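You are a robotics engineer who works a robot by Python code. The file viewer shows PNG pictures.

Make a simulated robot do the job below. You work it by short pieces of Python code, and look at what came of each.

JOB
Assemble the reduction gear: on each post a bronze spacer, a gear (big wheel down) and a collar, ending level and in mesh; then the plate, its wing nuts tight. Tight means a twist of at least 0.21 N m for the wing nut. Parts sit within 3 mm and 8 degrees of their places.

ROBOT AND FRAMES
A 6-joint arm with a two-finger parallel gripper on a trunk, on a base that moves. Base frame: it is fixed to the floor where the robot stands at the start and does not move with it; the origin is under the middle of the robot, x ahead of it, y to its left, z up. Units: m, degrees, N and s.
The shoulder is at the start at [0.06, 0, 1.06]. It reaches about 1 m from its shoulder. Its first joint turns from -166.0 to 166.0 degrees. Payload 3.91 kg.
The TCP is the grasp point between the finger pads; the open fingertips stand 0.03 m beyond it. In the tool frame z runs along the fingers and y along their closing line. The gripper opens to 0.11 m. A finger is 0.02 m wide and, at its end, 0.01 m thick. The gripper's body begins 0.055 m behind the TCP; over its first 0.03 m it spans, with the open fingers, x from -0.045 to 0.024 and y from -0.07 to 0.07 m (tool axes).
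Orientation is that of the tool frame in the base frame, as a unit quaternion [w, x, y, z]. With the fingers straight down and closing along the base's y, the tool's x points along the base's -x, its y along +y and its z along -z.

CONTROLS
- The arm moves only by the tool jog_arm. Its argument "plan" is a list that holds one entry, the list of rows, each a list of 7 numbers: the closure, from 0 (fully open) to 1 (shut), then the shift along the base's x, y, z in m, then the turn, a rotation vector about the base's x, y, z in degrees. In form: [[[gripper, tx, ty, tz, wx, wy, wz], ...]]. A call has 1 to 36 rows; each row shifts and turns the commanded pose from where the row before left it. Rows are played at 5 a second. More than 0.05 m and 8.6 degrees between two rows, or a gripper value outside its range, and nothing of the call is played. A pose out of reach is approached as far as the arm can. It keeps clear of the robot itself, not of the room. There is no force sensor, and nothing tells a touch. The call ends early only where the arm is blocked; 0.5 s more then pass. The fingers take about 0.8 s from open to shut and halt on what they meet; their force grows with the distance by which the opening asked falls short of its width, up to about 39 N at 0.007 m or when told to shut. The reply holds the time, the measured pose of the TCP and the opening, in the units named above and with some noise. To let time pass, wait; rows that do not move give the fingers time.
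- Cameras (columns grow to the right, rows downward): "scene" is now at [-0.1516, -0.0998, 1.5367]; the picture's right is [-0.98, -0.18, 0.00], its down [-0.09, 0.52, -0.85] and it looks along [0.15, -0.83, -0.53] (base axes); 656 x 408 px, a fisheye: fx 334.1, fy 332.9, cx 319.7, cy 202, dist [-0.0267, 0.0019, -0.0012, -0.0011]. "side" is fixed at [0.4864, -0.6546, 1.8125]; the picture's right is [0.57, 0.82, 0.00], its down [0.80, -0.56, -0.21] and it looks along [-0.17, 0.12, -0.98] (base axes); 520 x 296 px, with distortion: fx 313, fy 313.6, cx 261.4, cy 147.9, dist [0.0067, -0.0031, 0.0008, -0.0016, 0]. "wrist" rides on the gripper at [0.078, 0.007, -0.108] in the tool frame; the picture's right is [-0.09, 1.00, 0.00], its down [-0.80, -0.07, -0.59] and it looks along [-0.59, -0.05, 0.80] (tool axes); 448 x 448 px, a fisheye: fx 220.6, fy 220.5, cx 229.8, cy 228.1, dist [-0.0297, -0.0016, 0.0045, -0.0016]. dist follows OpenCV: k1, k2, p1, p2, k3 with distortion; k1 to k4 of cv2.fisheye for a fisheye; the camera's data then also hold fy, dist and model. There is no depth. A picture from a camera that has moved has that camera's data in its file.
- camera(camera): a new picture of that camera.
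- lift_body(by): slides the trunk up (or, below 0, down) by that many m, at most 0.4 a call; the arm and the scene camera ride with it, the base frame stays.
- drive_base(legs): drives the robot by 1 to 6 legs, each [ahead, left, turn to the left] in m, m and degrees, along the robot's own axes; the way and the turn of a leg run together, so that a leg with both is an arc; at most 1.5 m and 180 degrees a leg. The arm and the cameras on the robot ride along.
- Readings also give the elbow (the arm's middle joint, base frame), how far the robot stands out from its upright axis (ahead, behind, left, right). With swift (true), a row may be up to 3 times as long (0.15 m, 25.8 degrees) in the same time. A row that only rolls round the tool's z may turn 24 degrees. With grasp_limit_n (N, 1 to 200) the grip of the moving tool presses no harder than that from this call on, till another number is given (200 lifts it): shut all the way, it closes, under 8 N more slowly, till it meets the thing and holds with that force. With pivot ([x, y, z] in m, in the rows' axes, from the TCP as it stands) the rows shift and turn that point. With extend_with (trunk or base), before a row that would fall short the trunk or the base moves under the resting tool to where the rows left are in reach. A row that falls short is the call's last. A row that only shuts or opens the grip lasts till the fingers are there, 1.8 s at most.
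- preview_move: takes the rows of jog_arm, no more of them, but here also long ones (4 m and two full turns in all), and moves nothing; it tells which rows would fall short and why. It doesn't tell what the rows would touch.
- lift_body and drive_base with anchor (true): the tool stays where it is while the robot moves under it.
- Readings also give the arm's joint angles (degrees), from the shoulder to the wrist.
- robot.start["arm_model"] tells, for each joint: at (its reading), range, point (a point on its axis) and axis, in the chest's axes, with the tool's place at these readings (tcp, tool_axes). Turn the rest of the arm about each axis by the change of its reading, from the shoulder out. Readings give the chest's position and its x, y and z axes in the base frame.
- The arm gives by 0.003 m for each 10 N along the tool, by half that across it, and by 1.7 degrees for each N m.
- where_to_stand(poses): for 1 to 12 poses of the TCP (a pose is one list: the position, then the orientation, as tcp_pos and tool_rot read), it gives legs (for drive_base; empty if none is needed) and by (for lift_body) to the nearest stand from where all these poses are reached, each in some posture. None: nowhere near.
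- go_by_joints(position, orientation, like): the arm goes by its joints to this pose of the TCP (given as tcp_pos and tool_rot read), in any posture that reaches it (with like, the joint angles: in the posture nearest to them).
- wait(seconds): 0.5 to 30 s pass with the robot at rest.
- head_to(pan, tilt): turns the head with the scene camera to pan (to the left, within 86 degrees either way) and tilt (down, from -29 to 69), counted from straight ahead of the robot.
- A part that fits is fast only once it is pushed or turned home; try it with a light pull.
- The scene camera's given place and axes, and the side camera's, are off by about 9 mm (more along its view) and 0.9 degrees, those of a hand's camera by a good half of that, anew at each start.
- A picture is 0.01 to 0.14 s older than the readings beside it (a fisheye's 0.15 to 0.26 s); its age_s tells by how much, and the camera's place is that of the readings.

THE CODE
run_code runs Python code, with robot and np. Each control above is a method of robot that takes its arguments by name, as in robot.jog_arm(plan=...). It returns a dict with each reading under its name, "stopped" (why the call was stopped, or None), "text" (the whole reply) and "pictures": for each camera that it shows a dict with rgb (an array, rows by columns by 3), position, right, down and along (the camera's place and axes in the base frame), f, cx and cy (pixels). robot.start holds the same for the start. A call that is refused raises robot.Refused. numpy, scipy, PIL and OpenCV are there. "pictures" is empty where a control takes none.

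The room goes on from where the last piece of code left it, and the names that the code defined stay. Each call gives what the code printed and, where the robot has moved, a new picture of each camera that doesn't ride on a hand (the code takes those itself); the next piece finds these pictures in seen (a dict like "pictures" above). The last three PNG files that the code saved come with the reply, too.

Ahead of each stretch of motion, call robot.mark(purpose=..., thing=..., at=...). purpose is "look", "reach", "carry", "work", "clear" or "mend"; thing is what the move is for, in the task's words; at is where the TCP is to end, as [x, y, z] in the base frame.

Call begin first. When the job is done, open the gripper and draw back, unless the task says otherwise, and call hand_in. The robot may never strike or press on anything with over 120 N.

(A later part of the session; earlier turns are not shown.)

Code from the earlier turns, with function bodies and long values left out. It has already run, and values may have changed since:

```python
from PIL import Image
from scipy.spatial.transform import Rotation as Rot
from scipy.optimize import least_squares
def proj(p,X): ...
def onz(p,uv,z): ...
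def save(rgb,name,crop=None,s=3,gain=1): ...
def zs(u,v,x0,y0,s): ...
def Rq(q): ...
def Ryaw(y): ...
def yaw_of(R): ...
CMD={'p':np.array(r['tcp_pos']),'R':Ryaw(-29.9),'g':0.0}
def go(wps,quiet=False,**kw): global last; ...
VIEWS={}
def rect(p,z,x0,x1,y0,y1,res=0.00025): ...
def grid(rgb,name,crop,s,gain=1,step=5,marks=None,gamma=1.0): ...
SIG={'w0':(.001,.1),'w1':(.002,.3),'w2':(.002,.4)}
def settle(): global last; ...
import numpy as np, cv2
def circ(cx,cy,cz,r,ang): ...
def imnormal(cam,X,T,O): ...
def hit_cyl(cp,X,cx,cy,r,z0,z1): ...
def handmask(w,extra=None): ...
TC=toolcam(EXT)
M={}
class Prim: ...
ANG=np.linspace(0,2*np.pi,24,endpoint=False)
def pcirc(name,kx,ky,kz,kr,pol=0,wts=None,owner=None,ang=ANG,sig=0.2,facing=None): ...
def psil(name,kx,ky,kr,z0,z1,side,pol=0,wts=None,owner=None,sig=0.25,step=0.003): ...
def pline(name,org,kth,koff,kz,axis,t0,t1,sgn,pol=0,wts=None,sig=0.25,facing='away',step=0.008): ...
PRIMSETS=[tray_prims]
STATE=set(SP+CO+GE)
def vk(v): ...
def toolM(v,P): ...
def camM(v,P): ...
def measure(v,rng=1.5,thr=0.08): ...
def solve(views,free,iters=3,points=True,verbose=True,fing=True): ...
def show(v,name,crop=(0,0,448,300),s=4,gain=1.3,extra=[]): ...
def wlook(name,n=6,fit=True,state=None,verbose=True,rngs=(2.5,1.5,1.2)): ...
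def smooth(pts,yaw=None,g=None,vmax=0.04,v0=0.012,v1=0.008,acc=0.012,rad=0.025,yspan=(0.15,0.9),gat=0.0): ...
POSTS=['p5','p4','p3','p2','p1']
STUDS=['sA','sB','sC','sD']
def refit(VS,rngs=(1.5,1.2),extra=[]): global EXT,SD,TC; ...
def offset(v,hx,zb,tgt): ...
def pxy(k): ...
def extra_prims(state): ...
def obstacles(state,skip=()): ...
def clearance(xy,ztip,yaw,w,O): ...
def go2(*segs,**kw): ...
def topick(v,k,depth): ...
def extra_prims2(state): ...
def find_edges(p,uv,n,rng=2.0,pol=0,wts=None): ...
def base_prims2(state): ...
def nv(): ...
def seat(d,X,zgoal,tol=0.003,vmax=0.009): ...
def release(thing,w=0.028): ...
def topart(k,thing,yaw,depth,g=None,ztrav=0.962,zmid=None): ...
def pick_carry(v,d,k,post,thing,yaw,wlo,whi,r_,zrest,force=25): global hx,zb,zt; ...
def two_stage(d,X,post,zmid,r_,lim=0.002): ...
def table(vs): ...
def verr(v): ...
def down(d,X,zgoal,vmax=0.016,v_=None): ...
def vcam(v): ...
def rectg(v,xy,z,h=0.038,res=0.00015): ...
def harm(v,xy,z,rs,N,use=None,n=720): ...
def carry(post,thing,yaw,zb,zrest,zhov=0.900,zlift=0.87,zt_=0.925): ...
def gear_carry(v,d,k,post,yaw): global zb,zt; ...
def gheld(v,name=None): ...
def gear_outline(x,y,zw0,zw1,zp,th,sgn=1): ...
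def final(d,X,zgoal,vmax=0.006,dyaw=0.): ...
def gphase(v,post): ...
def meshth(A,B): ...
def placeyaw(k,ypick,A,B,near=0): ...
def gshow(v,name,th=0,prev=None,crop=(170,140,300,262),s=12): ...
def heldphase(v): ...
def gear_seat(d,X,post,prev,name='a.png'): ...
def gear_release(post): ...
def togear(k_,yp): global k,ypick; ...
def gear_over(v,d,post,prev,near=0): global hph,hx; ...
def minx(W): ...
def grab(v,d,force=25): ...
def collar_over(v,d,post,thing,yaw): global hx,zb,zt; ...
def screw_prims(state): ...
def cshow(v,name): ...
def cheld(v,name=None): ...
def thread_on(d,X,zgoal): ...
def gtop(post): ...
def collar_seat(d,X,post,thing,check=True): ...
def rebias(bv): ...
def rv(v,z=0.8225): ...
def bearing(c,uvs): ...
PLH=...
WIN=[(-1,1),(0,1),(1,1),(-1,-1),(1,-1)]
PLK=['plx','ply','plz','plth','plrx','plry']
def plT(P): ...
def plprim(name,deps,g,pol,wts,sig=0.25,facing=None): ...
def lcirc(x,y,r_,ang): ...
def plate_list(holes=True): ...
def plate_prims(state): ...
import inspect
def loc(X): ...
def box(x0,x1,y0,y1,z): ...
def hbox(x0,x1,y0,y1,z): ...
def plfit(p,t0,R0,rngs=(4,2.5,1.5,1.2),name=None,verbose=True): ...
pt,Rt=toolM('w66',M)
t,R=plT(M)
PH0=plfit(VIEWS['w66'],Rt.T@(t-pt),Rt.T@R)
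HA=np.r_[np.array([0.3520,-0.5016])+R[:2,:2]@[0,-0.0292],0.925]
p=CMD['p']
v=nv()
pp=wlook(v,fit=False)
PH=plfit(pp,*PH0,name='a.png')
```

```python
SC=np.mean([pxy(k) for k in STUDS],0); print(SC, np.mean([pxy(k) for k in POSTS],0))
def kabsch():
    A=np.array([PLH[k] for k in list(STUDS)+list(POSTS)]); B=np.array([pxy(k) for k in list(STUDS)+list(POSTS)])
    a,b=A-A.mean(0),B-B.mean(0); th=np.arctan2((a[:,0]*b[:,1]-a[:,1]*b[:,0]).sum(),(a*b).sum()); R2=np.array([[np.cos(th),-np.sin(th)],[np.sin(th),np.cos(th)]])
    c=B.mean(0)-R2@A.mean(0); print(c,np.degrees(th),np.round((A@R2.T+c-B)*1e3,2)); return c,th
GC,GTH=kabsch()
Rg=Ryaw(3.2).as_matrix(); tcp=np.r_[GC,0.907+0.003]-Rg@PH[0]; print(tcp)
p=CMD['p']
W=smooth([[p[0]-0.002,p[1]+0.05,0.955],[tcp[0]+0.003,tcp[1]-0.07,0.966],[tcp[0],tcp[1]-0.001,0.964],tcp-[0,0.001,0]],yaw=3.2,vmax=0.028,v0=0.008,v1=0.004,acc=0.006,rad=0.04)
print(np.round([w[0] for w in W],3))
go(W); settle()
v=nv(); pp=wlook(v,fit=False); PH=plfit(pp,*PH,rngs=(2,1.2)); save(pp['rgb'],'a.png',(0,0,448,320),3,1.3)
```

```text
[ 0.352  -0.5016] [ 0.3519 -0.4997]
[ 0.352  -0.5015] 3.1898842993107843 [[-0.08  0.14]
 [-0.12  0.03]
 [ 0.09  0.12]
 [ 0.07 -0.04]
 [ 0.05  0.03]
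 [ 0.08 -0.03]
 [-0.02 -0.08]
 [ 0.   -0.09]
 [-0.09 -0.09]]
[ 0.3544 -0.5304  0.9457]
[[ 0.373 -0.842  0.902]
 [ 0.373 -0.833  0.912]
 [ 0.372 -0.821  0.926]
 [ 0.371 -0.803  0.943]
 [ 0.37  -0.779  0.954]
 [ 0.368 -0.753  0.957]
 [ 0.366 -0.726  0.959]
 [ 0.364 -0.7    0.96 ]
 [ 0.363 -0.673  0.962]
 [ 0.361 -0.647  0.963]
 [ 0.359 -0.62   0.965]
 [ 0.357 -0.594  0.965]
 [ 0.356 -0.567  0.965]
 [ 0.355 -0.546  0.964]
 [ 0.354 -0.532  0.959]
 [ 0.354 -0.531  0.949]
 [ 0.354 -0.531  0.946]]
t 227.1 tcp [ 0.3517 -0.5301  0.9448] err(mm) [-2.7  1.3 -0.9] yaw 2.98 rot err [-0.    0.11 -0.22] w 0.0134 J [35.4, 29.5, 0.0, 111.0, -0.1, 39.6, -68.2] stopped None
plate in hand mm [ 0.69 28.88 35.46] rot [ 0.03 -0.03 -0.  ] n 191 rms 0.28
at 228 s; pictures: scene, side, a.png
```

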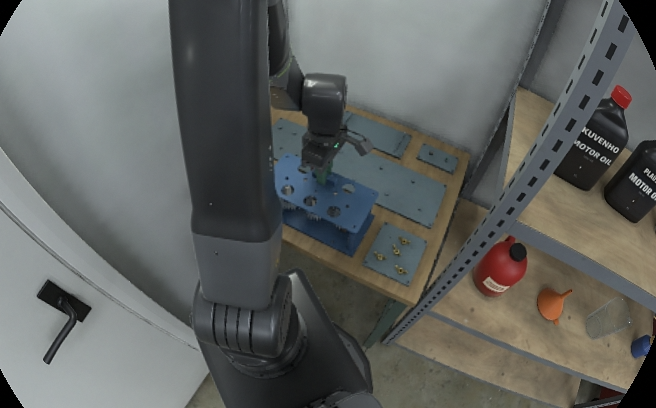

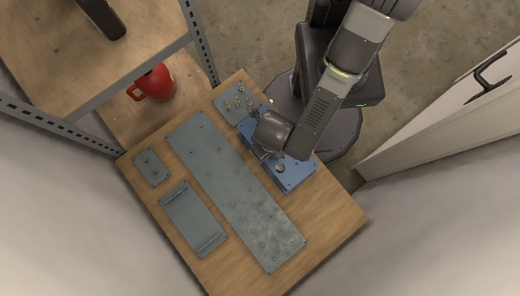

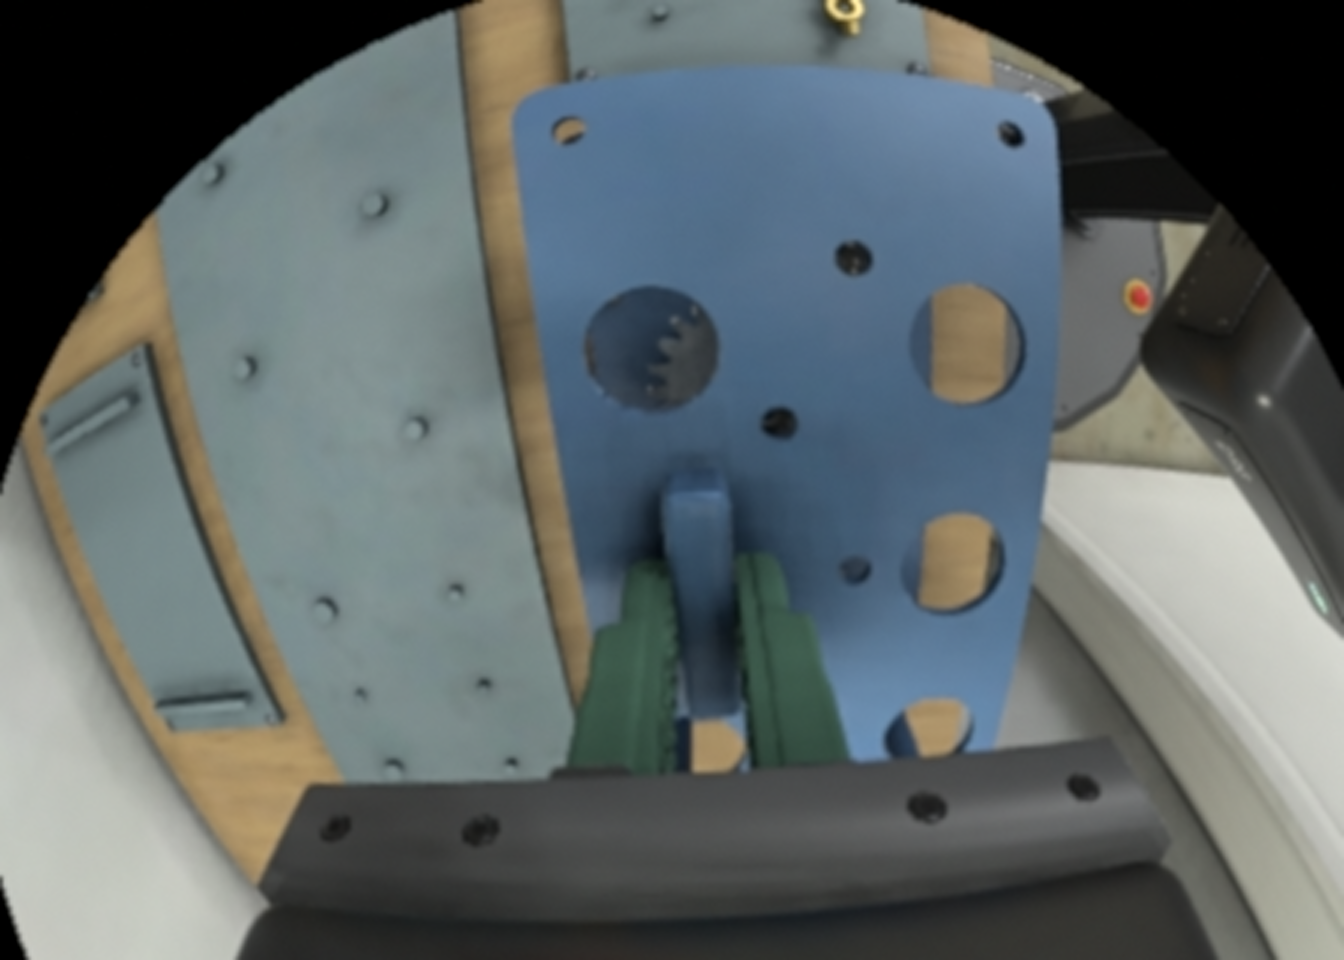

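```python
def plocc(v,PH):
    pt,Rt=toolM(v,M); t=pt+Rt@PH[0]; R=Rt@PH[1]
    def f(cp,X):
        c=R.T@(cp-t); Y=(X-t)@R; out=np.zeros(len(X),bool)
        for z in (0.,-0.003):
            s=(z-c[2])/np.minimum(Y[:,2]-c[2],-1e-9); Q=c+s[:,None]*(Y-c)
            ins=(np.abs(Q[:,0])<0.1265)&(np.abs(Q[:,1])<0.0625)&(s<1)
            for i,j in WIN: ins&=np.hypot(Q[:,0]-i*M['plwx'],Q[:,1]-j*M['plwy'])>0.0125
            out|=ins
        return out
    return f
VIEWS[v]['occf']=plocc(v,PH); SIG[v]=(.0012,.12)
for rng in (2.5,1.5,1.2): measure(v,rng); SD=solve([v],vk(v),2)
print({k:round(s*1e3,2) for k,s in SD.items()},[(m[0].name,len(m[1])) for m in VIEWS[v]['meas']])
c0=camM(v,M)['position']; print(c0)
near=sorted([(np.linalg.norm(camM(u,M)['position']-c0),u) for u in VIEWS if u!=v and 'tcp' in VIEWS[u]])[:16]
for d_,u in near: print(u,round(d_,3),camM(u,M)['position'],round(yaw_of(Rq(VIEWS[u]['q']))),sorted(k for k in VIEWS[u]['state'] if k[0] in 'gsc'))
show(v,'a.png',(0,0,448,320),3)
```

```text
w68 (99, np.float64(0.12)) [ 0.3   0.44 -0.71] [ 0.13  0.03 -0.01]
w68 (98, np.float64(0.11)) [ 0.28  0.42 -0.72] [ 0.13  0.04 -0.01]
w68 (100, np.float64(0.11)) [ 0.27  0.42 -0.73] [ 0.13  0.03 -0.01]
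{'w68_0': np.float64(0.46), 'w68_1': np.float64(0.19), 'w68_2': np.float64(0.24), 'w68_3': np.float64(1.1), 'w68_4': np.float64(1.41), 'w68_5': np.float64(0.75)} [('trb', 38), ('sCs', 6), ('sDs', 4), ('bf', 8), ('br', 1), ('trf2', 35), ('tabf', 7), ('b2', 1)]
[ 0.276  -0.5296  1.0551]
w55 0.037 [ 0.2762 -0.493   1.055 ] 5 ['co_c', 'co_d']
w32 0.039 [ 0.2748 -0.4905  1.0528] 2 ['co_a', 'co_b', 'co_c', 'co_d', 'co_e', 'g1', 'g4']
w56 0.04 [ 0.2751 -0.4941  1.0359] 5 ['co_c', 'co_d']
w37 0.042 [ 0.238  -0.5129  1.0531] 4 ['co_a', 'co_b', 'co_c', 'co_d', 'co_e', 'g1']
w59 0.045 [ 0.2378 -0.5074  1.0488] 0 ['co_c']
w51 0.051 [ 0.3142 -0.4959  1.059 ] -5 ['co_a', 'co_c', 'co_d']
w60 0.051 [ 0.2363 -0.5089  1.0301] 0 ['co_c']
w16 0.052 [ 0.2385 -0.4949  1.0631] -10 ['co_a', 'co_b', 'co_c', 'co_d', 'co_e', 'g1', 'g2', 'g3', 'g4', 'g5', 'sp_e']
w27 0.052 [ 0.3155 -0.4956  1.0513] -5 ['co_a', 'co_b', 'co_c', 'co_d', 'co_e', 'g1', 'g2', 'g4']
w52 0.053 [ 0.3169 -0.4978  1.0454] -5 ['co_a', 'co_c', 'co_d']
w38 0.053 [ 0.239  -0.5136  1.0202] 4 ['co_a', 'co_b', 'co_c', 'co_d', 'co_e', 'g1']
w13 0.053 [ 0.2764 -0.4762  1.0568] -10 ['co_a', 'co_b', 'co_c', 'co_d', 'co_e', 'g1', 'g2', 'g3', 'g4', 'g5', 'sp_c', 'sp_e']
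w57 0.057 [ 0.2764 -0.4933  1.0105] 5 ['co_c', 'co_d']
w33 0.06 [ 0.2743 -0.49    1.0105] 2 ['co_a', 'co_b', 'co_c', 'co_d', 'co_e', 'g1', 'g4']
w61 0.062 [ 0.238  -0.5087  1.0114] 0 ['co_c']
w10 0.062 [ 0.3182 -0.4841  1.0523] -15 ['co_a', 'co_b', 'co_c', 'co_d', 'co_e', 'g1', 'g2', 'g3', 'g4', 'g5', 'sp_a', 'sp_c', 'sp_e']
at 228 s; pictures: a.png
```

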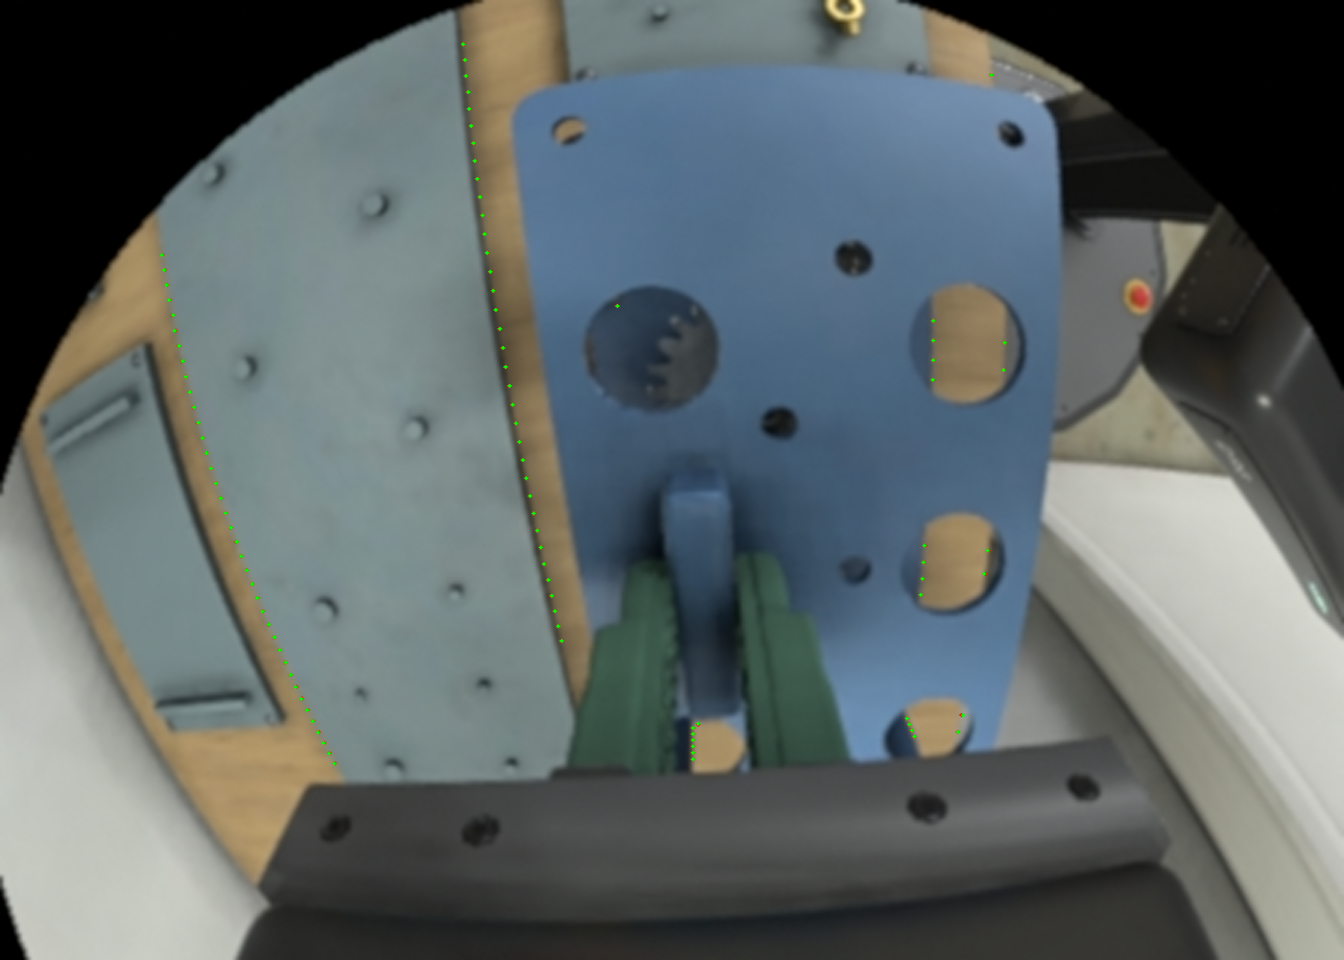

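```python
from scipy.ndimage import gaussian_filter, shift as ndshift
def patch(v,X,h,res=0.0004):
    cam=dict(camM(v,M)); cam['rgb']=VIEWS[v]['rgb']
    im=rect(cam,X[2],X[0]-h,X[0]+h-1e-6,X[1]-h+1e-6,X[1]+h,res); g=np.log(np.maximum(im,0).mean(2)+8)
    return (gaussian_filter(g,1.0)-gaussian_filter(g,8)).astype(np.float32)
def pmatch(v,u,X,h=0.008,m=0.003,res=0.0004):
    a=patch(u,X,h,res); b=patch(v,X,h+m+0.0002,res); k=(b.shape[0]-a.shape[0])/2
    a=patch(u,X,h+m+0.0002,res); k=int(round(m/res)); a=a[k:-k,k:-k]
    c=cv2.matchTemplate(b,a,cv2.TM_CCOEFF_NORMED); j,i=np.unravel_index(c.argmax(),c.shape)
    if min(i,j)<1 or max(i,j)>c.shape[0]-2: return None,0
    di=0.5*(c[j,i-1]-c[j,i+1])/(c[j,i-1]-2*c[j,i]+c[j,i+1]); dj=0.5*(c[j-1,i]-c[j+1,i])/(c[j-1,i]-2*c[j,i]+c[j+1,i])
    return np.array([(i+di-k)*res,-(j+dj-k)*res]),c[j,i]
cam=camM(v,M)
LM=[onz(cam,zs(*uv,0,0,3),z)[0] for uv,z in [((374,205),0.812),((414,428),0.812),((245,367),0.812),((325,608),0.812),((211,174),0.812),((456,591),0.811),((484,684),0.811),((658,15),0.810),((120,402),0.814),((240,700),0.814)]]
REF=['w55','w56','w59','w60','w51','w52','w57','w61','w63','w64']
def visible(u,X):
    uv=proj(camM(u,M),X)[0]
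    if not(8<uv[0]<440 and 5<uv[1]<440): return False
    return VIEWS[u]['mask'][int(uv[1]),int(uv[0])]==0 and np.hypot(uv[0]-229.8,uv[1]-228.1)<226
def lmmeas(v,verbose=True,LM=LM[:8],REF=REF):
    out=[]; cam=camM(v,M)
    for X in LM:
        if not visible(v,X): continue
        D=[pmatch(v,u,X) for u in REF if visible(u,X)]; D=np.array([d for d,c in D if d is not None and c>0.8])
        if len(D)<2: continue
        d=np.median(D,0)
        if verbose: print(np.round(X,3),len(D),np.round(d*1e3,2),np.round(D.std(0)*1e3,2))
        q=proj(cam,X+np.r_[d,0])[0]
        pr=Prim('lm',[],lambda P,cp,X=X:(np.array([X,X]),None,None),sig=0.08)
        out.append((pr,np.arange(2),np.array([q,q]),np.eye(2),np.ones(2)))
    return out
def ploff(v,PH):
    pt,Rt=toolM(v,M); t=pt+Rt@PH[0]; R=Rt@PH[1]
    E={k:(t+R@np.r_[PLH[k],-0.003]) for k in STUDS}
    th=np.degrees(np.arctan2(R[1,0],R[0,0])); 
    print('centre to go mm',np.round((GC-(t+R@[0,0,-.003])[:2])*1e3,2),'yaw to go %.2f'%(np.degrees(GTH)-th),'tilt',np.round(np.degrees([R[2,1],-R[2,0]]),2))
    for k in E: print(' ',k,'to go',np.round((pxy(k)-E[k][:2])*1e3,2),'underside z %.4f'%E[k][2])
    return t,R,th
L_=lmmeas(v); measure(v,1.2); VIEWS[v]['meas']+=L_; SD=solve([v],vk(v),3); print({k:round(s*1e3,2) for k,s in SD.items()}); lmmeas(v)
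t,R,th=ploff(v,PH); print(verr(v)*1e3)
```

```text
[ 0.231 -0.646  0.812] 10 [-0.92  0.06] [0.33 0.09]
[ 0.326 -0.641  0.812] 10 [-0.81 -0.25] [0.22 0.18]
[ 0.283 -0.718  0.812] 10 [-0.83  0.05] [0.41 0.15]
[ 0.404 -0.709  0.812] 9 [-1.12 -0.07] [0.37 0.22]
[ 0.402 -0.638  0.811] 7 [-1.05  0.25] [0.36 0.25]
[ 0.452 -0.635  0.811] 6 [-1.17 -0.82] [0.25 0.38]
w68 (112, np.float64(0.13)) [ 0.97  0.49 -0.71] [0.13 0.01 0.02]
{'w68_0': np.float64(0.26), 'w68_1': np.float64(0.18), 'w68_2': np.float64(0.21), 'w68_3': np.float64(1.06), 'w68_4': np.float64(1.3), 'w68_5': np.float64(0.67)}
[ 0.231 -0.646  0.812] 10 [-0.1   0.07] [0.33 0.09]
[ 0.326 -0.641  0.812] 10 [ 0.01 -0.21] [0.22 0.18]
[ 0.283 -0.718  0.812] 10 [0.03 0.06] [0.41 0.14]
[ 0.404 -0.709  0.812] 9 [-0.24  0.05] [0.38 0.23]
[ 0.402 -0.638  0.811] 7 [-0.2   0.34] [0.36 0.25]
[ 0.452 -0.635  0.811] 6 [-0.29 -0.72] [0.25 0.37]
centre to go mm [ 1.53 -0.91] yaw to go 0.19 tilt [0.16 0.08]
  sA to go [ 1.47 -1.42] underside z 0.9063
  sB to go [ 1.83 -1.31] underside z 0.9060
  sC to go [ 1.58 -0.66] underside z 0.9057
  sD to go [ 1.28 -0.51] underside z 0.9060
[-1.6485  1.8987 -1.2772]
at 228 s; pictures: none, as the robot has not moved
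```

```python
def tile(u,X,h=16,s=12,marks=None,gain=1.2):
    cam=camM(u,M); c=proj(cam,X)[0]; x0,y0=int(c[0])-h,int(c[1])-h
    if x0<0 or y0<0 or x0+2*h>448 or y0+2*h>448: return np.zeros((2*h*s,2*h*s,3),np.uint8)
    im=grid(VIEWS[u]['rgb'],None,(x0,y0,x0+2*h,y0+2*h),s,gain,marks=[(proj(cam,m),col) for m,col in (marks or [])])
    cv2.putText(im,u,(4,16),0,0.55,(255,255,0),1); return im
cand=[]
for u in VIEWS:
    if 'mask' not in VIEWS[u] or int(u[1:])>64: continue
    cp=camM(u,M)['position']
    for k in STUDS:
        X=np.r_[pxy(k),0.893]
        if visible(u,X) and visible(u,X+[0,0,0.008]):
            d=X-cp; cand.append((np.hypot(*d[:2])/np.linalg.norm(d)**2,u,k))
cand.sort(reverse=True); print(cand[:12])
T=[]
for _,u,k in cand[:12]:
    x,y=pxy(k); T.append(tile(u,np.r_[x,y,0.891],20,9,[(circ(x,y,0.899,0.003,ANG[::2])[0],(255,0,0)),(circ(x,y,0.8828,0.007,ANG)[0],(0,255,0))]))
Image.fromarray(np.vstack([np.hstack(T[i:i+4]) for i in (0,4,8)])).save('a.png')
```

```text
[(np.float64(8.047772173030783), 'w8', 'sD'), (np.float64(4.863413808243126), 'w50', 'sC'), (np.float64(4.718904183807442), 'w7', 'sD'), (np.float64(4.712120957478096), 'w14', 'sB'), (np.float64(4.4152070968911525), 'w46', 'sC'), (np.float64(4.106670576415461), 'w8', 'sB'), (np.float64(3.8720112382528376), 'w40', 'sA'), (np.float64(3.861681489686777), 'w39', 'sA'), (np.float64(3.8213632326515916), 'w54', 'sD'), (np.float64(3.811653016899234), 'w33', 'sB'), (np.float64(3.806835561240148), 'w12', 'sC'), (np.float64(3.7784640826547995), 'w7', 'sB')]
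at 228 s; pictures: a.png
```

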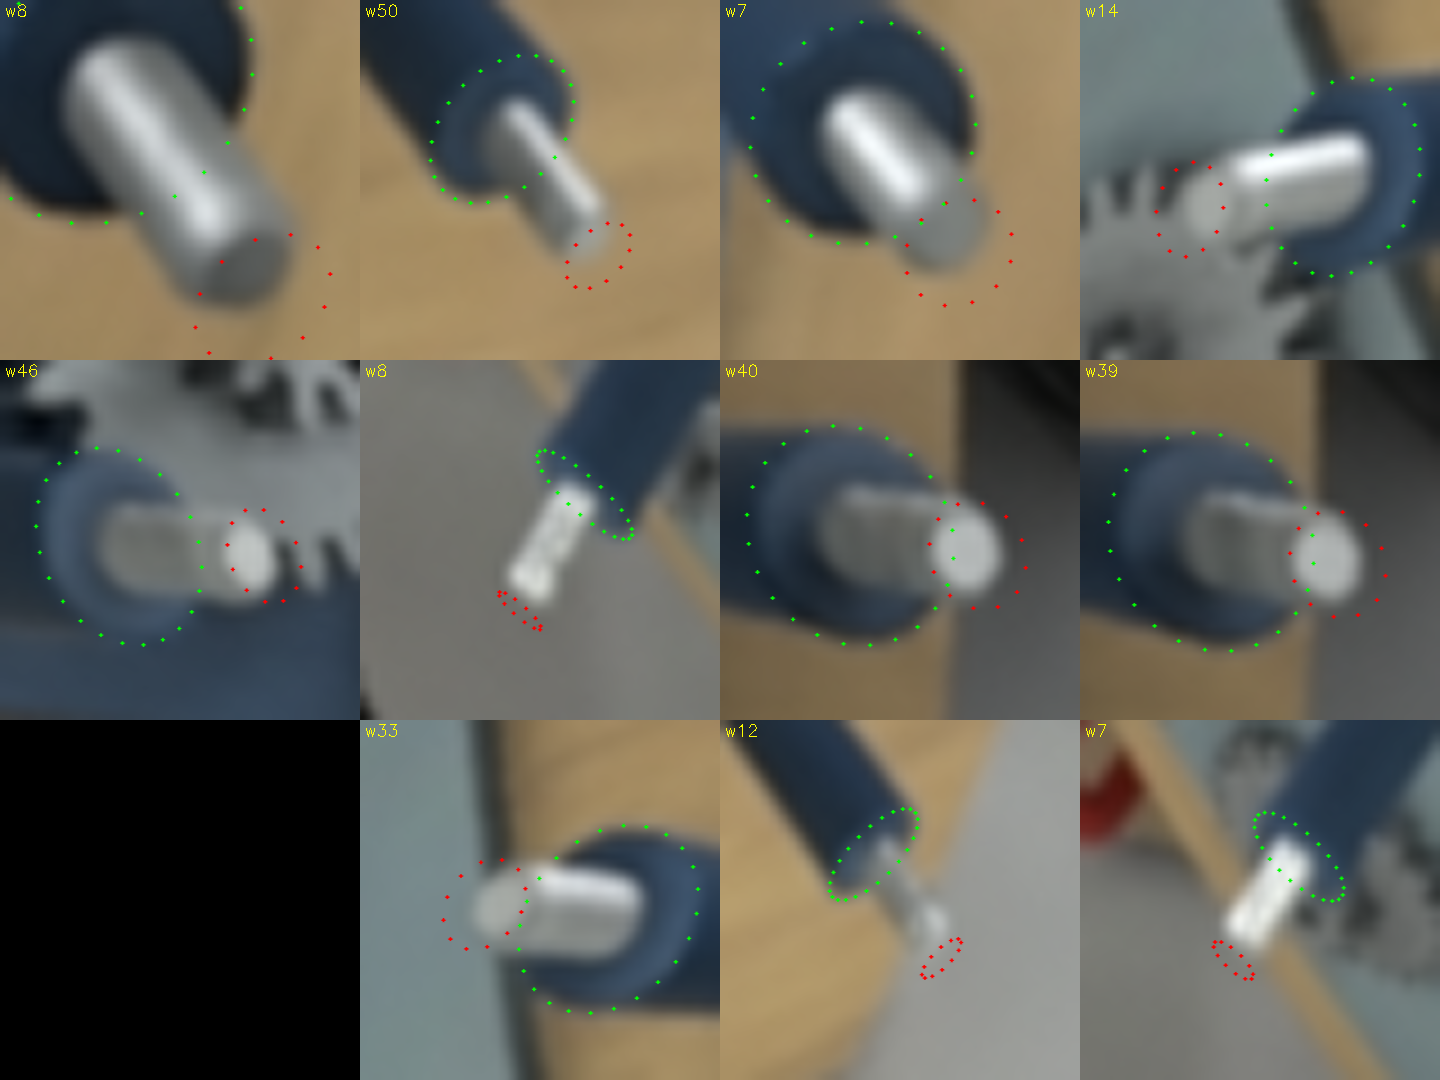

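```python
def plmove(v,PH,zgoal,vmax=0.004,k=1.0,level=True):
    t,R,th=ploff(v,PH); c=t+R@[0,0,-.003]; pt,Rt=toolM(v,M)
    Rgoal=Rot.from_euler('z',GTH); dR=Rgoal*Rot.from_matrix(R).inv(); w=dR.as_rotvec()*k*([0.6,0.6,1] if level else [0,0,1]); dR=Rot.from_rotvec(w)
    cg=np.r_[c[:2]+(GC-c[:2])*k,zgoal]; d=cg+dR.apply(pt-c)-pt; dz=d[2]
    e=(verr(v)-[0,0.001,0])*(1-np.exp(-np.linalg.norm(d)/0.07)); p=CMD['p']; print('move mm',np.round(d*1e3,2),np.round(np.degrees(w),2))
    return [(p+[d[0],d[1],max(-0.001,dz)],dR*CMD['R'],None),(p+d+e,None,None,vmax)]
def pllook():
    global PH
    settle(); v=nv(); pp=wlook(v,fit=False); PH=plfit(pp,*PH,rngs=(2,1.2)); pp['occf']=plocc(v,PH); SIG[v]=(.0012,.12)
    for rng in (2.5,1.5): measure(v,rng); solve([v],vk(v),2,verbose=False)
    for it in range(2):
        L_=lmmeas(v,it==1); measure(v,1.2); VIEWS[v]['meas']+=L_; solve([v],vk(v),2,verbose=it==1)
    ploff(v,PH)
    T=[tile(v,np.r_[pxy(k),0.897 if k[0]=='s' else 0.892],12,16,[(circ(*pxy(k),0.897 if k[0]=='s' else 0.892,0.0022,ANG[::2])[0],(255,0,0))],gain=1.8) for k in ['sA','sB','p1','p2']]
    Image.fromarray(np.hstack(T)).save('a.png'); return v
go(plmove(v,PH,0.8987)); v=pllook()
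```

```text
centre to go mm [ 1.53 -0.91] yaw to go 0.19 tilt [0.16 0.08]
  sA to go [ 1.47 -1.42] underside z 0.9063
  sB to go [ 1.83 -1.31] underside z 0.9060
  sC to go [ 1.58 -0.66] underside z 0.9057
  sD to go [ 1.28 -0.51] underside z 0.9060
move mm [ 1.59 -0.84 -7.25] [-0.09 -0.05  0.19]
t 228.7 tcp [ 0.3543 -0.5298  0.9374] err(mm) [-1.5  2.4 -0.9] yaw 2.98 rot err [ 0.09  0.17 -0.41] w 0.0134 J [35.2, 30.6, 0.0, 110.9, -0.1, 38.6, -68.0] stopped None
plate in hand mm [ 0.72 28.82 35.45] rot [ 0.1  -0.13 -0.06] n 189 rms 0.28
[ 0.231 -0.646  0.812] 9 [-0.06 -0.06] [0.3  0.13]
[ 0.326 -0.641  0.812] 10 [0.04 0.16] [0.25 0.2 ]
[ 0.283 -0.718  0.812] 10 [0.05 0.06] [0.38 0.14]
[ 0.404 -0.709  0.812] 9 [-0.01  0.2 ] [0.35 0.22]
[ 0.402 -0.638  0.811] 7 [-0.03 -0.05] [0.36 0.26]
[ 0.452 -0.635  0.811] 6 [-0.26 -0.38] [0.24 0.4 ]
w69 (105, np.float64(0.11)) [ 0.54 -1.36 -0.01] [ 0.08  0.01 -0.  ]
centre to go mm [-0.53  0.83] yaw to go 0.27 tilt [ 0.18 -0.01]
  sA to go [-0.65  0.14] underside z 0.8993
  sB to go [-0.15  0.27] underside z 0.8990
  sC to go [-0.42  1.25] underside z 0.8991
  sD to go [-0.86  1.39] underside z 0.8994
at 229 s; pictures: scene, side, a.png
```

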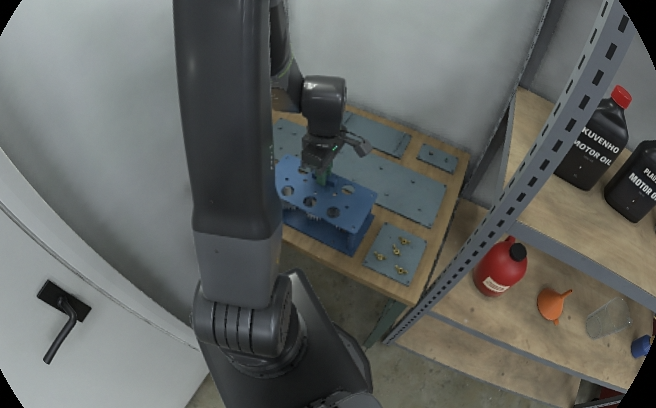

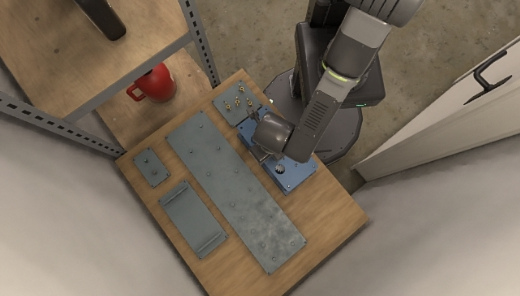

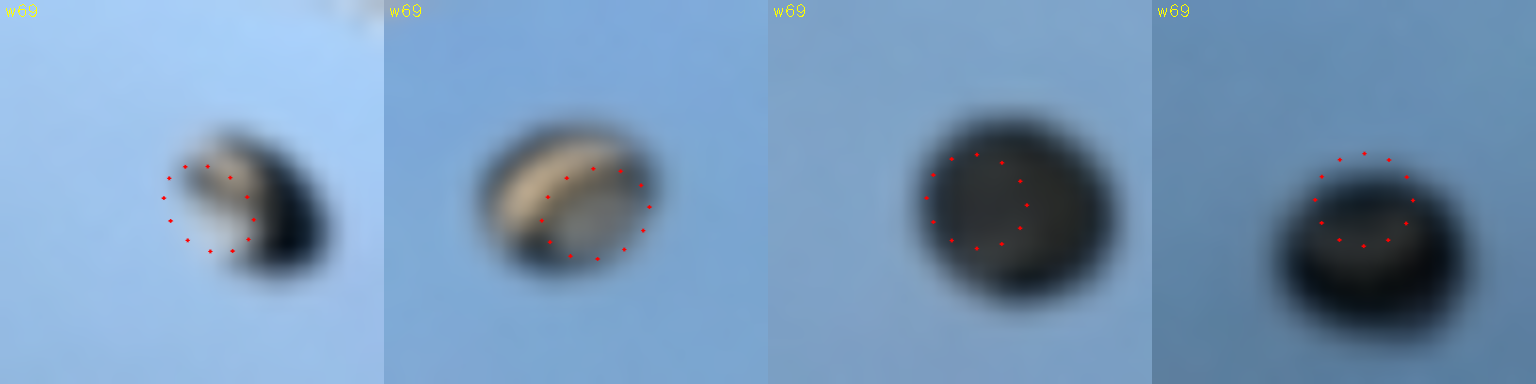

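```python
W=plmove(v,PH,0.8948,vmax=0.002,level=False); W[0]=(W[0][0]+[0,0,0.0007],W[0][1],None)
go([W[0],(None,None,None),W[1]]); v=pllook()
```

```text
centre to go mm [-0.53  0.83] yaw to go 0.27 tilt [ 0.18 -0.01]
  sA to go [-0.65  0.14] underside z 0.8993
  sB to go [-0.15  0.27] underside z 0.8990
  sC to go [-0.42  1.25] underside z 0.8991
  sD to go [-0.86  1.39] underside z 0.8994
move mm [-0.39  0.84 -4.38] [-0.    0.    0.27]
t 230.7 tcp [ 0.3553 -0.5304  0.9329] err(mm) [-0.1  0.9 -1. ] yaw 3.44 rot err [ 0.09  0.17 -0.23] w 0.0134 J [35.2, 31.1, 0.0, 111.2, -0.2, 37.7, -68.5] stopped None
plate in hand mm [ 0.63 28.86 35.51] rot [ 0.23 -0.11 -0.15] n 185 rms 0.3
[ 0.231 -0.646  0.812] 10 [0.2  0.12] [0.26 0.11]
[ 0.326 -0.641  0.812] 10 [ 0.22 -0.06] [0.2  0.17]
[ 0.283 -0.718  0.812] 10 [0.02 0.18] [0.43 0.15]
[ 0.404 -0.709  0.812] 9 [0.11 0.08] [0.37 0.21]
[ 0.402 -0.638  0.811] 7 [-0.45  0.34] [0.35 0.26]
[ 0.452 -0.635  0.811] 6 [-0.34  0.02] [0.21 0.29]
w70 (103, np.float64(0.1)) [-0.56 -0.4   0.73] [0.04 0.05 0.05]
centre to go mm [-0.23  0.36] yaw to go -0.15 tilt [0.27 0.05]
  sA to go [-0.04  0.54] underside z 0.8955
  sB to go [-0.26  0.63] underside z 0.8950
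  sC to go [-0.43 -0.07] underside z 0.8948
  sD to go [-0.15  0.11] underside z 0.8953
at 231 s; pictures: scene, side, a.png
```

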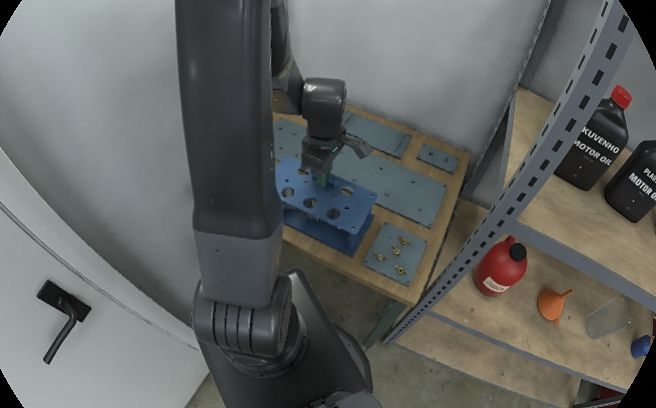

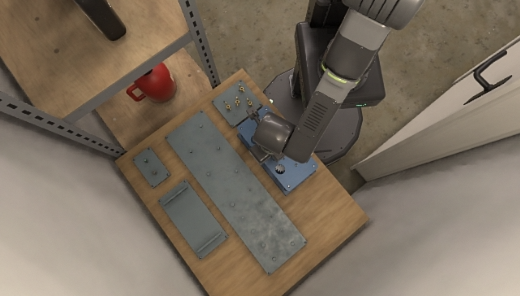

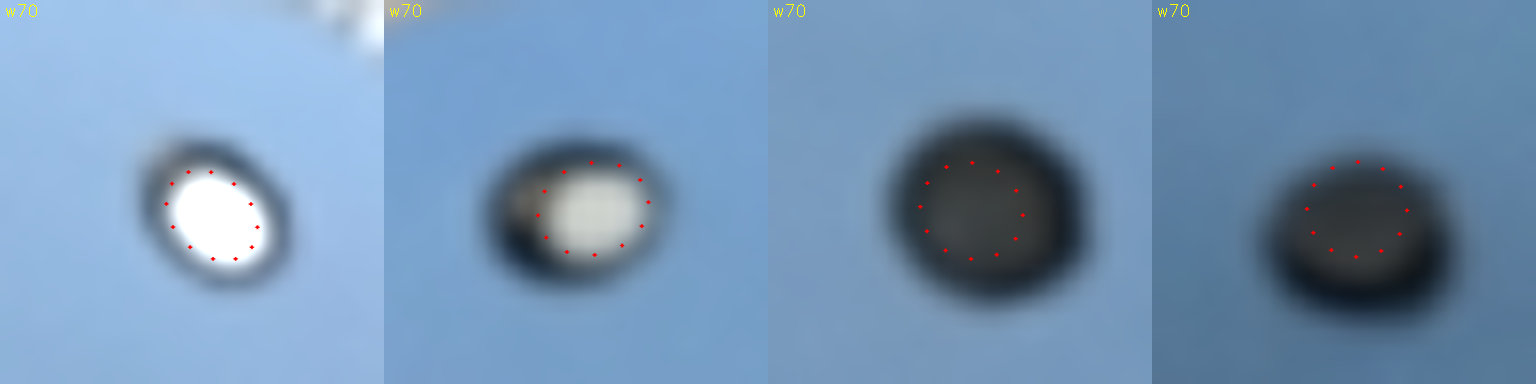

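```python
W=plmove(v,PH,0.8821,vmax=0.003,k=0.6,level=True)
go(W); v=pllook(); save(VIEWS[v]['rgb'],'b.png',(0,0,448,320),3,1.2)
```

```text
centre to go mm [-0.23  0.36] yaw to go -0.15 tilt [0.27 0.05]
  sA to go [-0.04  0.54] underside z 0.8955
  sB to go [-0.26  0.63] underside z 0.8950
  sC to go [-0.43 -0.07] underside z 0.8948
  sD to go [-0.15  0.11] underside z 0.8953
move mm [ -0.2    0.28 -12.99] [-0.1  -0.02 -0.09]
t 232.7 tcp [ 0.3531 -0.5301  0.9229] err(mm) [-2.   1.   2.1] yaw 3.44 rot err [ 0.3   0.19 -0.13] w 0.0134 J [35.2, 32.7, 0.0, 111.5, -0.2, 35.8, -68.5] stopped None
plate in hand mm [ 0.65 28.74 35.45] rot [ 0.48 -0.06 -0.2 ] n 162 rms 0.37
[ 0.231 -0.646  0.812] 10 [-0.13  0.01] [0.26 0.13]
[ 0.326 -0.641  0.812] 10 [0.1  0.07] [0.25 0.17]
[ 0.283 -0.718  0.812] 10 [-0.1   0.11] [0.37 0.14]
[ 0.404 -0.709  0.812] 9 [-0.3   0.08] [0.31 0.2 ]
[ 0.402 -0.638  0.811] 7 [-0.08  0.13] [0.34 0.23]
[ 0.452 -0.635  0.811] 6 [-0.03 -0.25] [0.22 0.4 ]
w71 (128, np.float64(0.13)) [ 1.16 -0.46 -0.47] [ 0.1  -0.02  0.09]
centre to go mm [0.14 0.1 ] yaw to go -0.13 tilt [0.58 0.03]
  sA to go [0.32 0.23] underside z 0.8846
  sB to go [0.13 0.32] underside z 0.8836
  sC to go [-0.05 -0.29] underside z 0.8835
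  sD to go [ 0.2  -0.12] underside z 0.8845
at 233 s; pictures: scene, side, a.png, b.png
```

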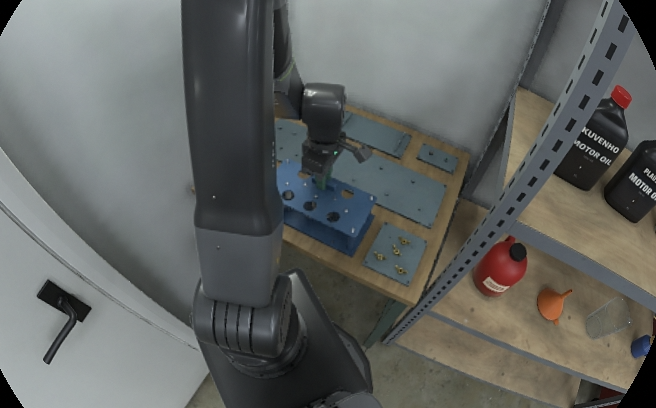

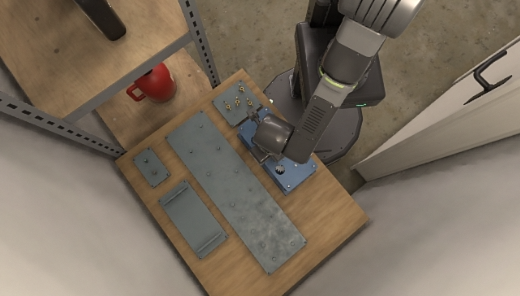

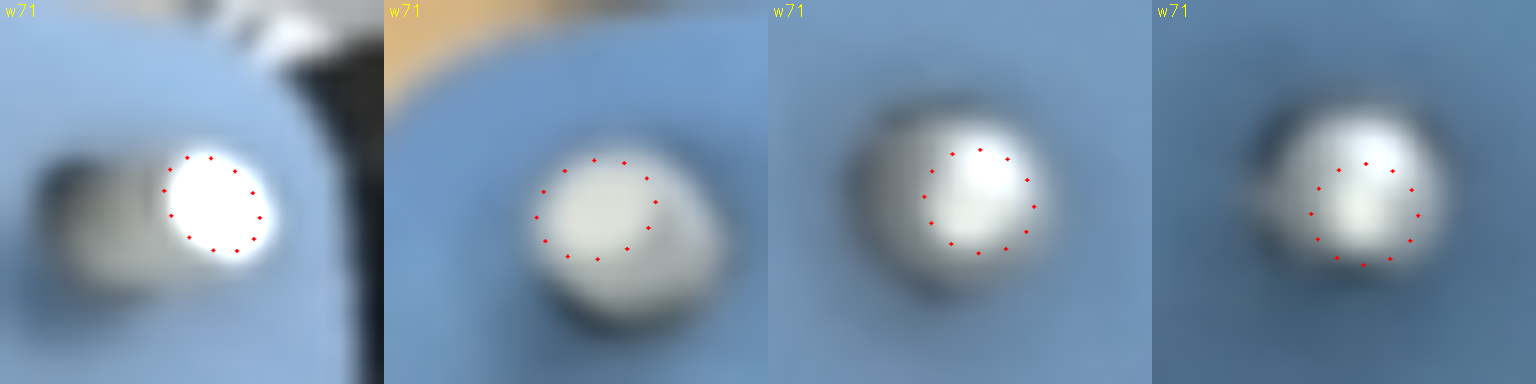

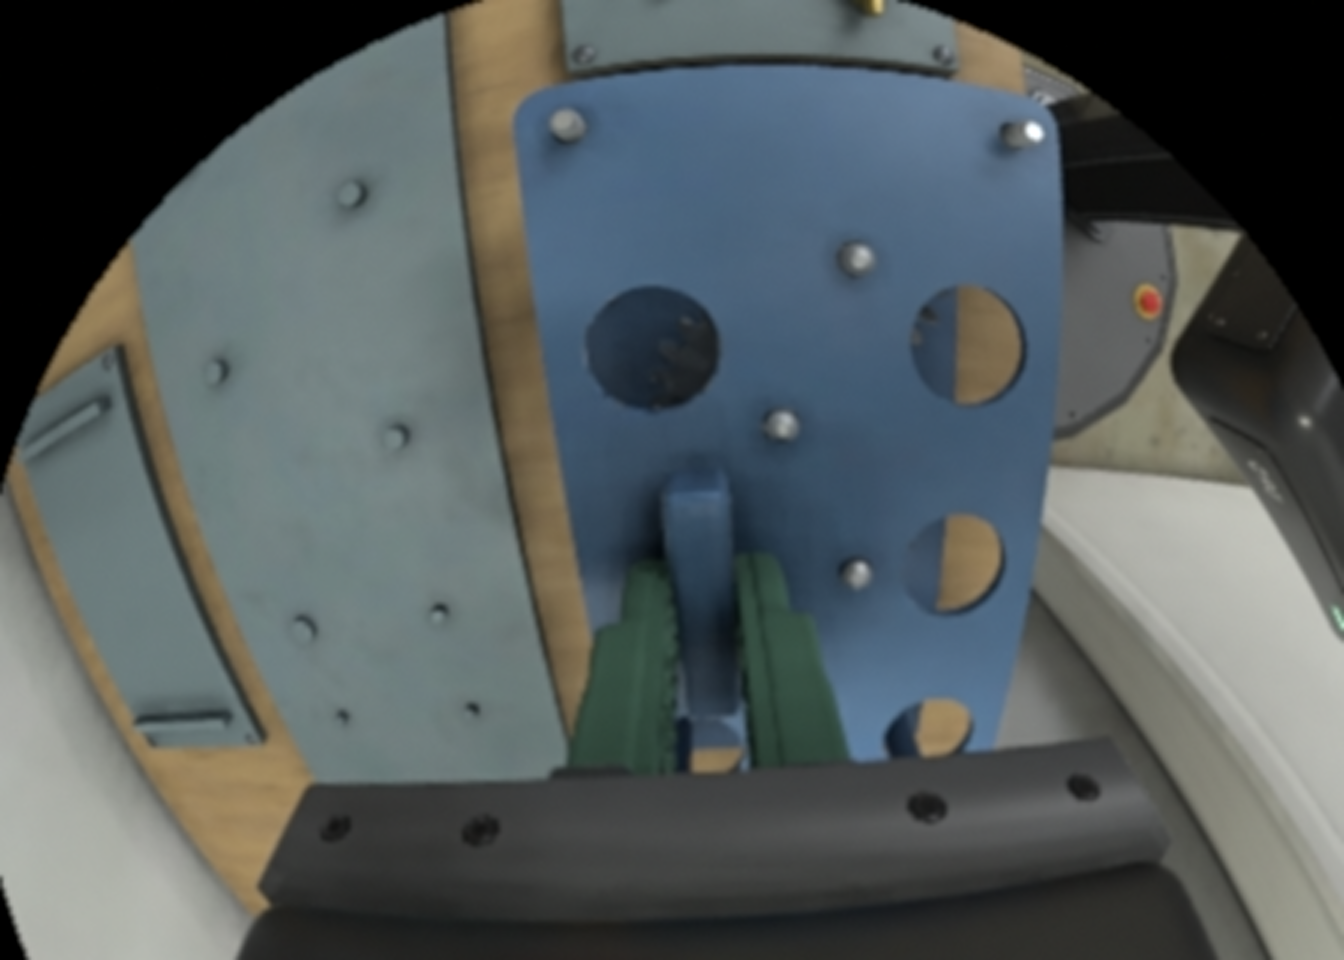

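```python
NUT={'n1':(0.106,-0.469),'n2':(0.163,-0.476),'n3':(0.137,-0.508),'n4':(0.134,-0.542)}
for k in NUT:
    cand=[]
    for u in VIEWS:
        if 'mask' not in VIEWS[u]: continue
        cp=camM(u,M)['position']; X=np.r_[NUT[k],0.815]
        if visible(u,X): d=X-cp; cand.append((round(np.linalg.norm(d),3),u,np.round(-d[:2],3)))
    cand.sort(key=lambda a:a[0]); print(k,cand[:14])
    globals()['cand_'+k]=cand
T=[]
for k in NUT:
    row=[tile(u,np.r_[NUT[k],0.815],22,7,gain=1.0) for _,u,_ in globals()['cand_'+k][:10]]
    row=[r for r in row if r.any()][:5]; row+= [np.zeros_like(T[0][:,:308]) for _ in range(5-len(row))] if T else []
    T.append(np.hstack(row))
w=max(t.shape[1] for t in T); Image.fromarray(np.vstack([np.pad(t,((0,0),(0,w-t.shape[1]),(0,0))) for t in T])).save('a.png')
```

```text
n1 [(np.float64(0.229), 'w45', array([0.123, 0.032])), (np.float64(0.23), 'w44', array([0.123, 0.032])), (np.float64(0.235), 'w20', array([0.102, 0.   ])), (np.float64(0.246), 'w63', array([ 0.094, -0.022])), (np.float64(0.25), 'w43', array([0.124, 0.032])), (np.float64(0.272), 'w42', array([0.123, 0.036])), (np.float64(0.277), 'w19', array([0.099, 0.005])), (np.float64(0.399), 'w6', array([0.315, 0.057])), (np.float64(0.503), 'w0', array([0.171, 0.211]))]
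n2 [(np.float64(0.202), 'w39', array([ 0.077, -0.038])), (np.float64(0.202), 'w40', array([ 0.078, -0.037])), (np.float64(0.206), 'w45', array([0.066, 0.039])), (np.float64(0.206), 'w64', array([ 0.034, -0.018])), (np.float64(0.207), 'w44', array([0.066, 0.039])), (np.float64(0.213), 'w17', array([ 0.077, -0.021])), (np.float64(0.213), 'w61', array([ 0.075, -0.033])), (np.float64(0.217), 'w20', array([0.045, 0.007])), (np.float64(0.222), 'w38', array([ 0.076, -0.038])), (np.float64(0.228), 'w43', array([0.067, 0.039])), (np.float64(0.23), 'w60', array([ 0.073, -0.033])), (np.float64(0.23), 'w63', array([ 0.037, -0.015])), (np.float64(0.238), 'w31', array([-0.008, -0.174])), (np.float64(0.248), 'w59', array([ 0.075, -0.031]))]
n3 [(np.float64(0.181), 'w41', array([-0.034, -0.073])), (np.float64(0.211), 'w64', array([0.06 , 0.014])), (np.float64(0.216), 'w31', array([ 0.018, -0.142])), (np.float64(0.224), 'w44', array([0.092, 0.071])), (np.float64(0.224), 'w45', array([0.092, 0.071])), (np.float64(0.227), 'w20', array([0.071, 0.039])), (np.float64(0.236), 'w63', array([0.063, 0.017])), (np.float64(0.244), 'w43', array([0.093, 0.071])), (np.float64(0.259), 'w37', array([ 0.101, -0.005])), (np.float64(0.267), 'w42', array([0.092, 0.075])), (np.float64(0.268), 'w16', array([0.101, 0.013])), (np.float64(0.271), 'w19', array([0.068, 0.044])), (np.float64(0.343), 'w7', array([0.281, 0.096])), (np.float64(0.383), 'w6', array([0.284, 0.096]))]
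n4 [(np.float64(0.17), 'w41', array([-0.031, -0.039])), (np.float64(0.195), 'w31', array([ 0.021, -0.108])), (np.float64(0.217), 'w64', array([0.063, 0.048])), (np.float64(0.23), 'w36', array([-0.022, -0.164])), (np.float64(0.236), 'w20', array([0.074, 0.073])), (np.float64(0.238), 'w44', array([0.095, 0.105])), (np.float64(0.238), 'w45', array([0.095, 0.105])), (np.float64(0.242), 'w63', array([0.066, 0.051])), (np.float64(0.257), 'w43', array([0.096, 0.105])), (np.float64(0.258), 'w59', array([0.104, 0.035])), (np.float64(0.273), 'w16', array([0.104, 0.047])), (np.float64(0.279), 'w19', array([0.071, 0.078])), (np.float64(0.28), 'w42', array([0.095, 0.109])), (np.float64(0.343), 'w8', array([0.285, 0.129]))]
at 233 s; pictures: a.png
```

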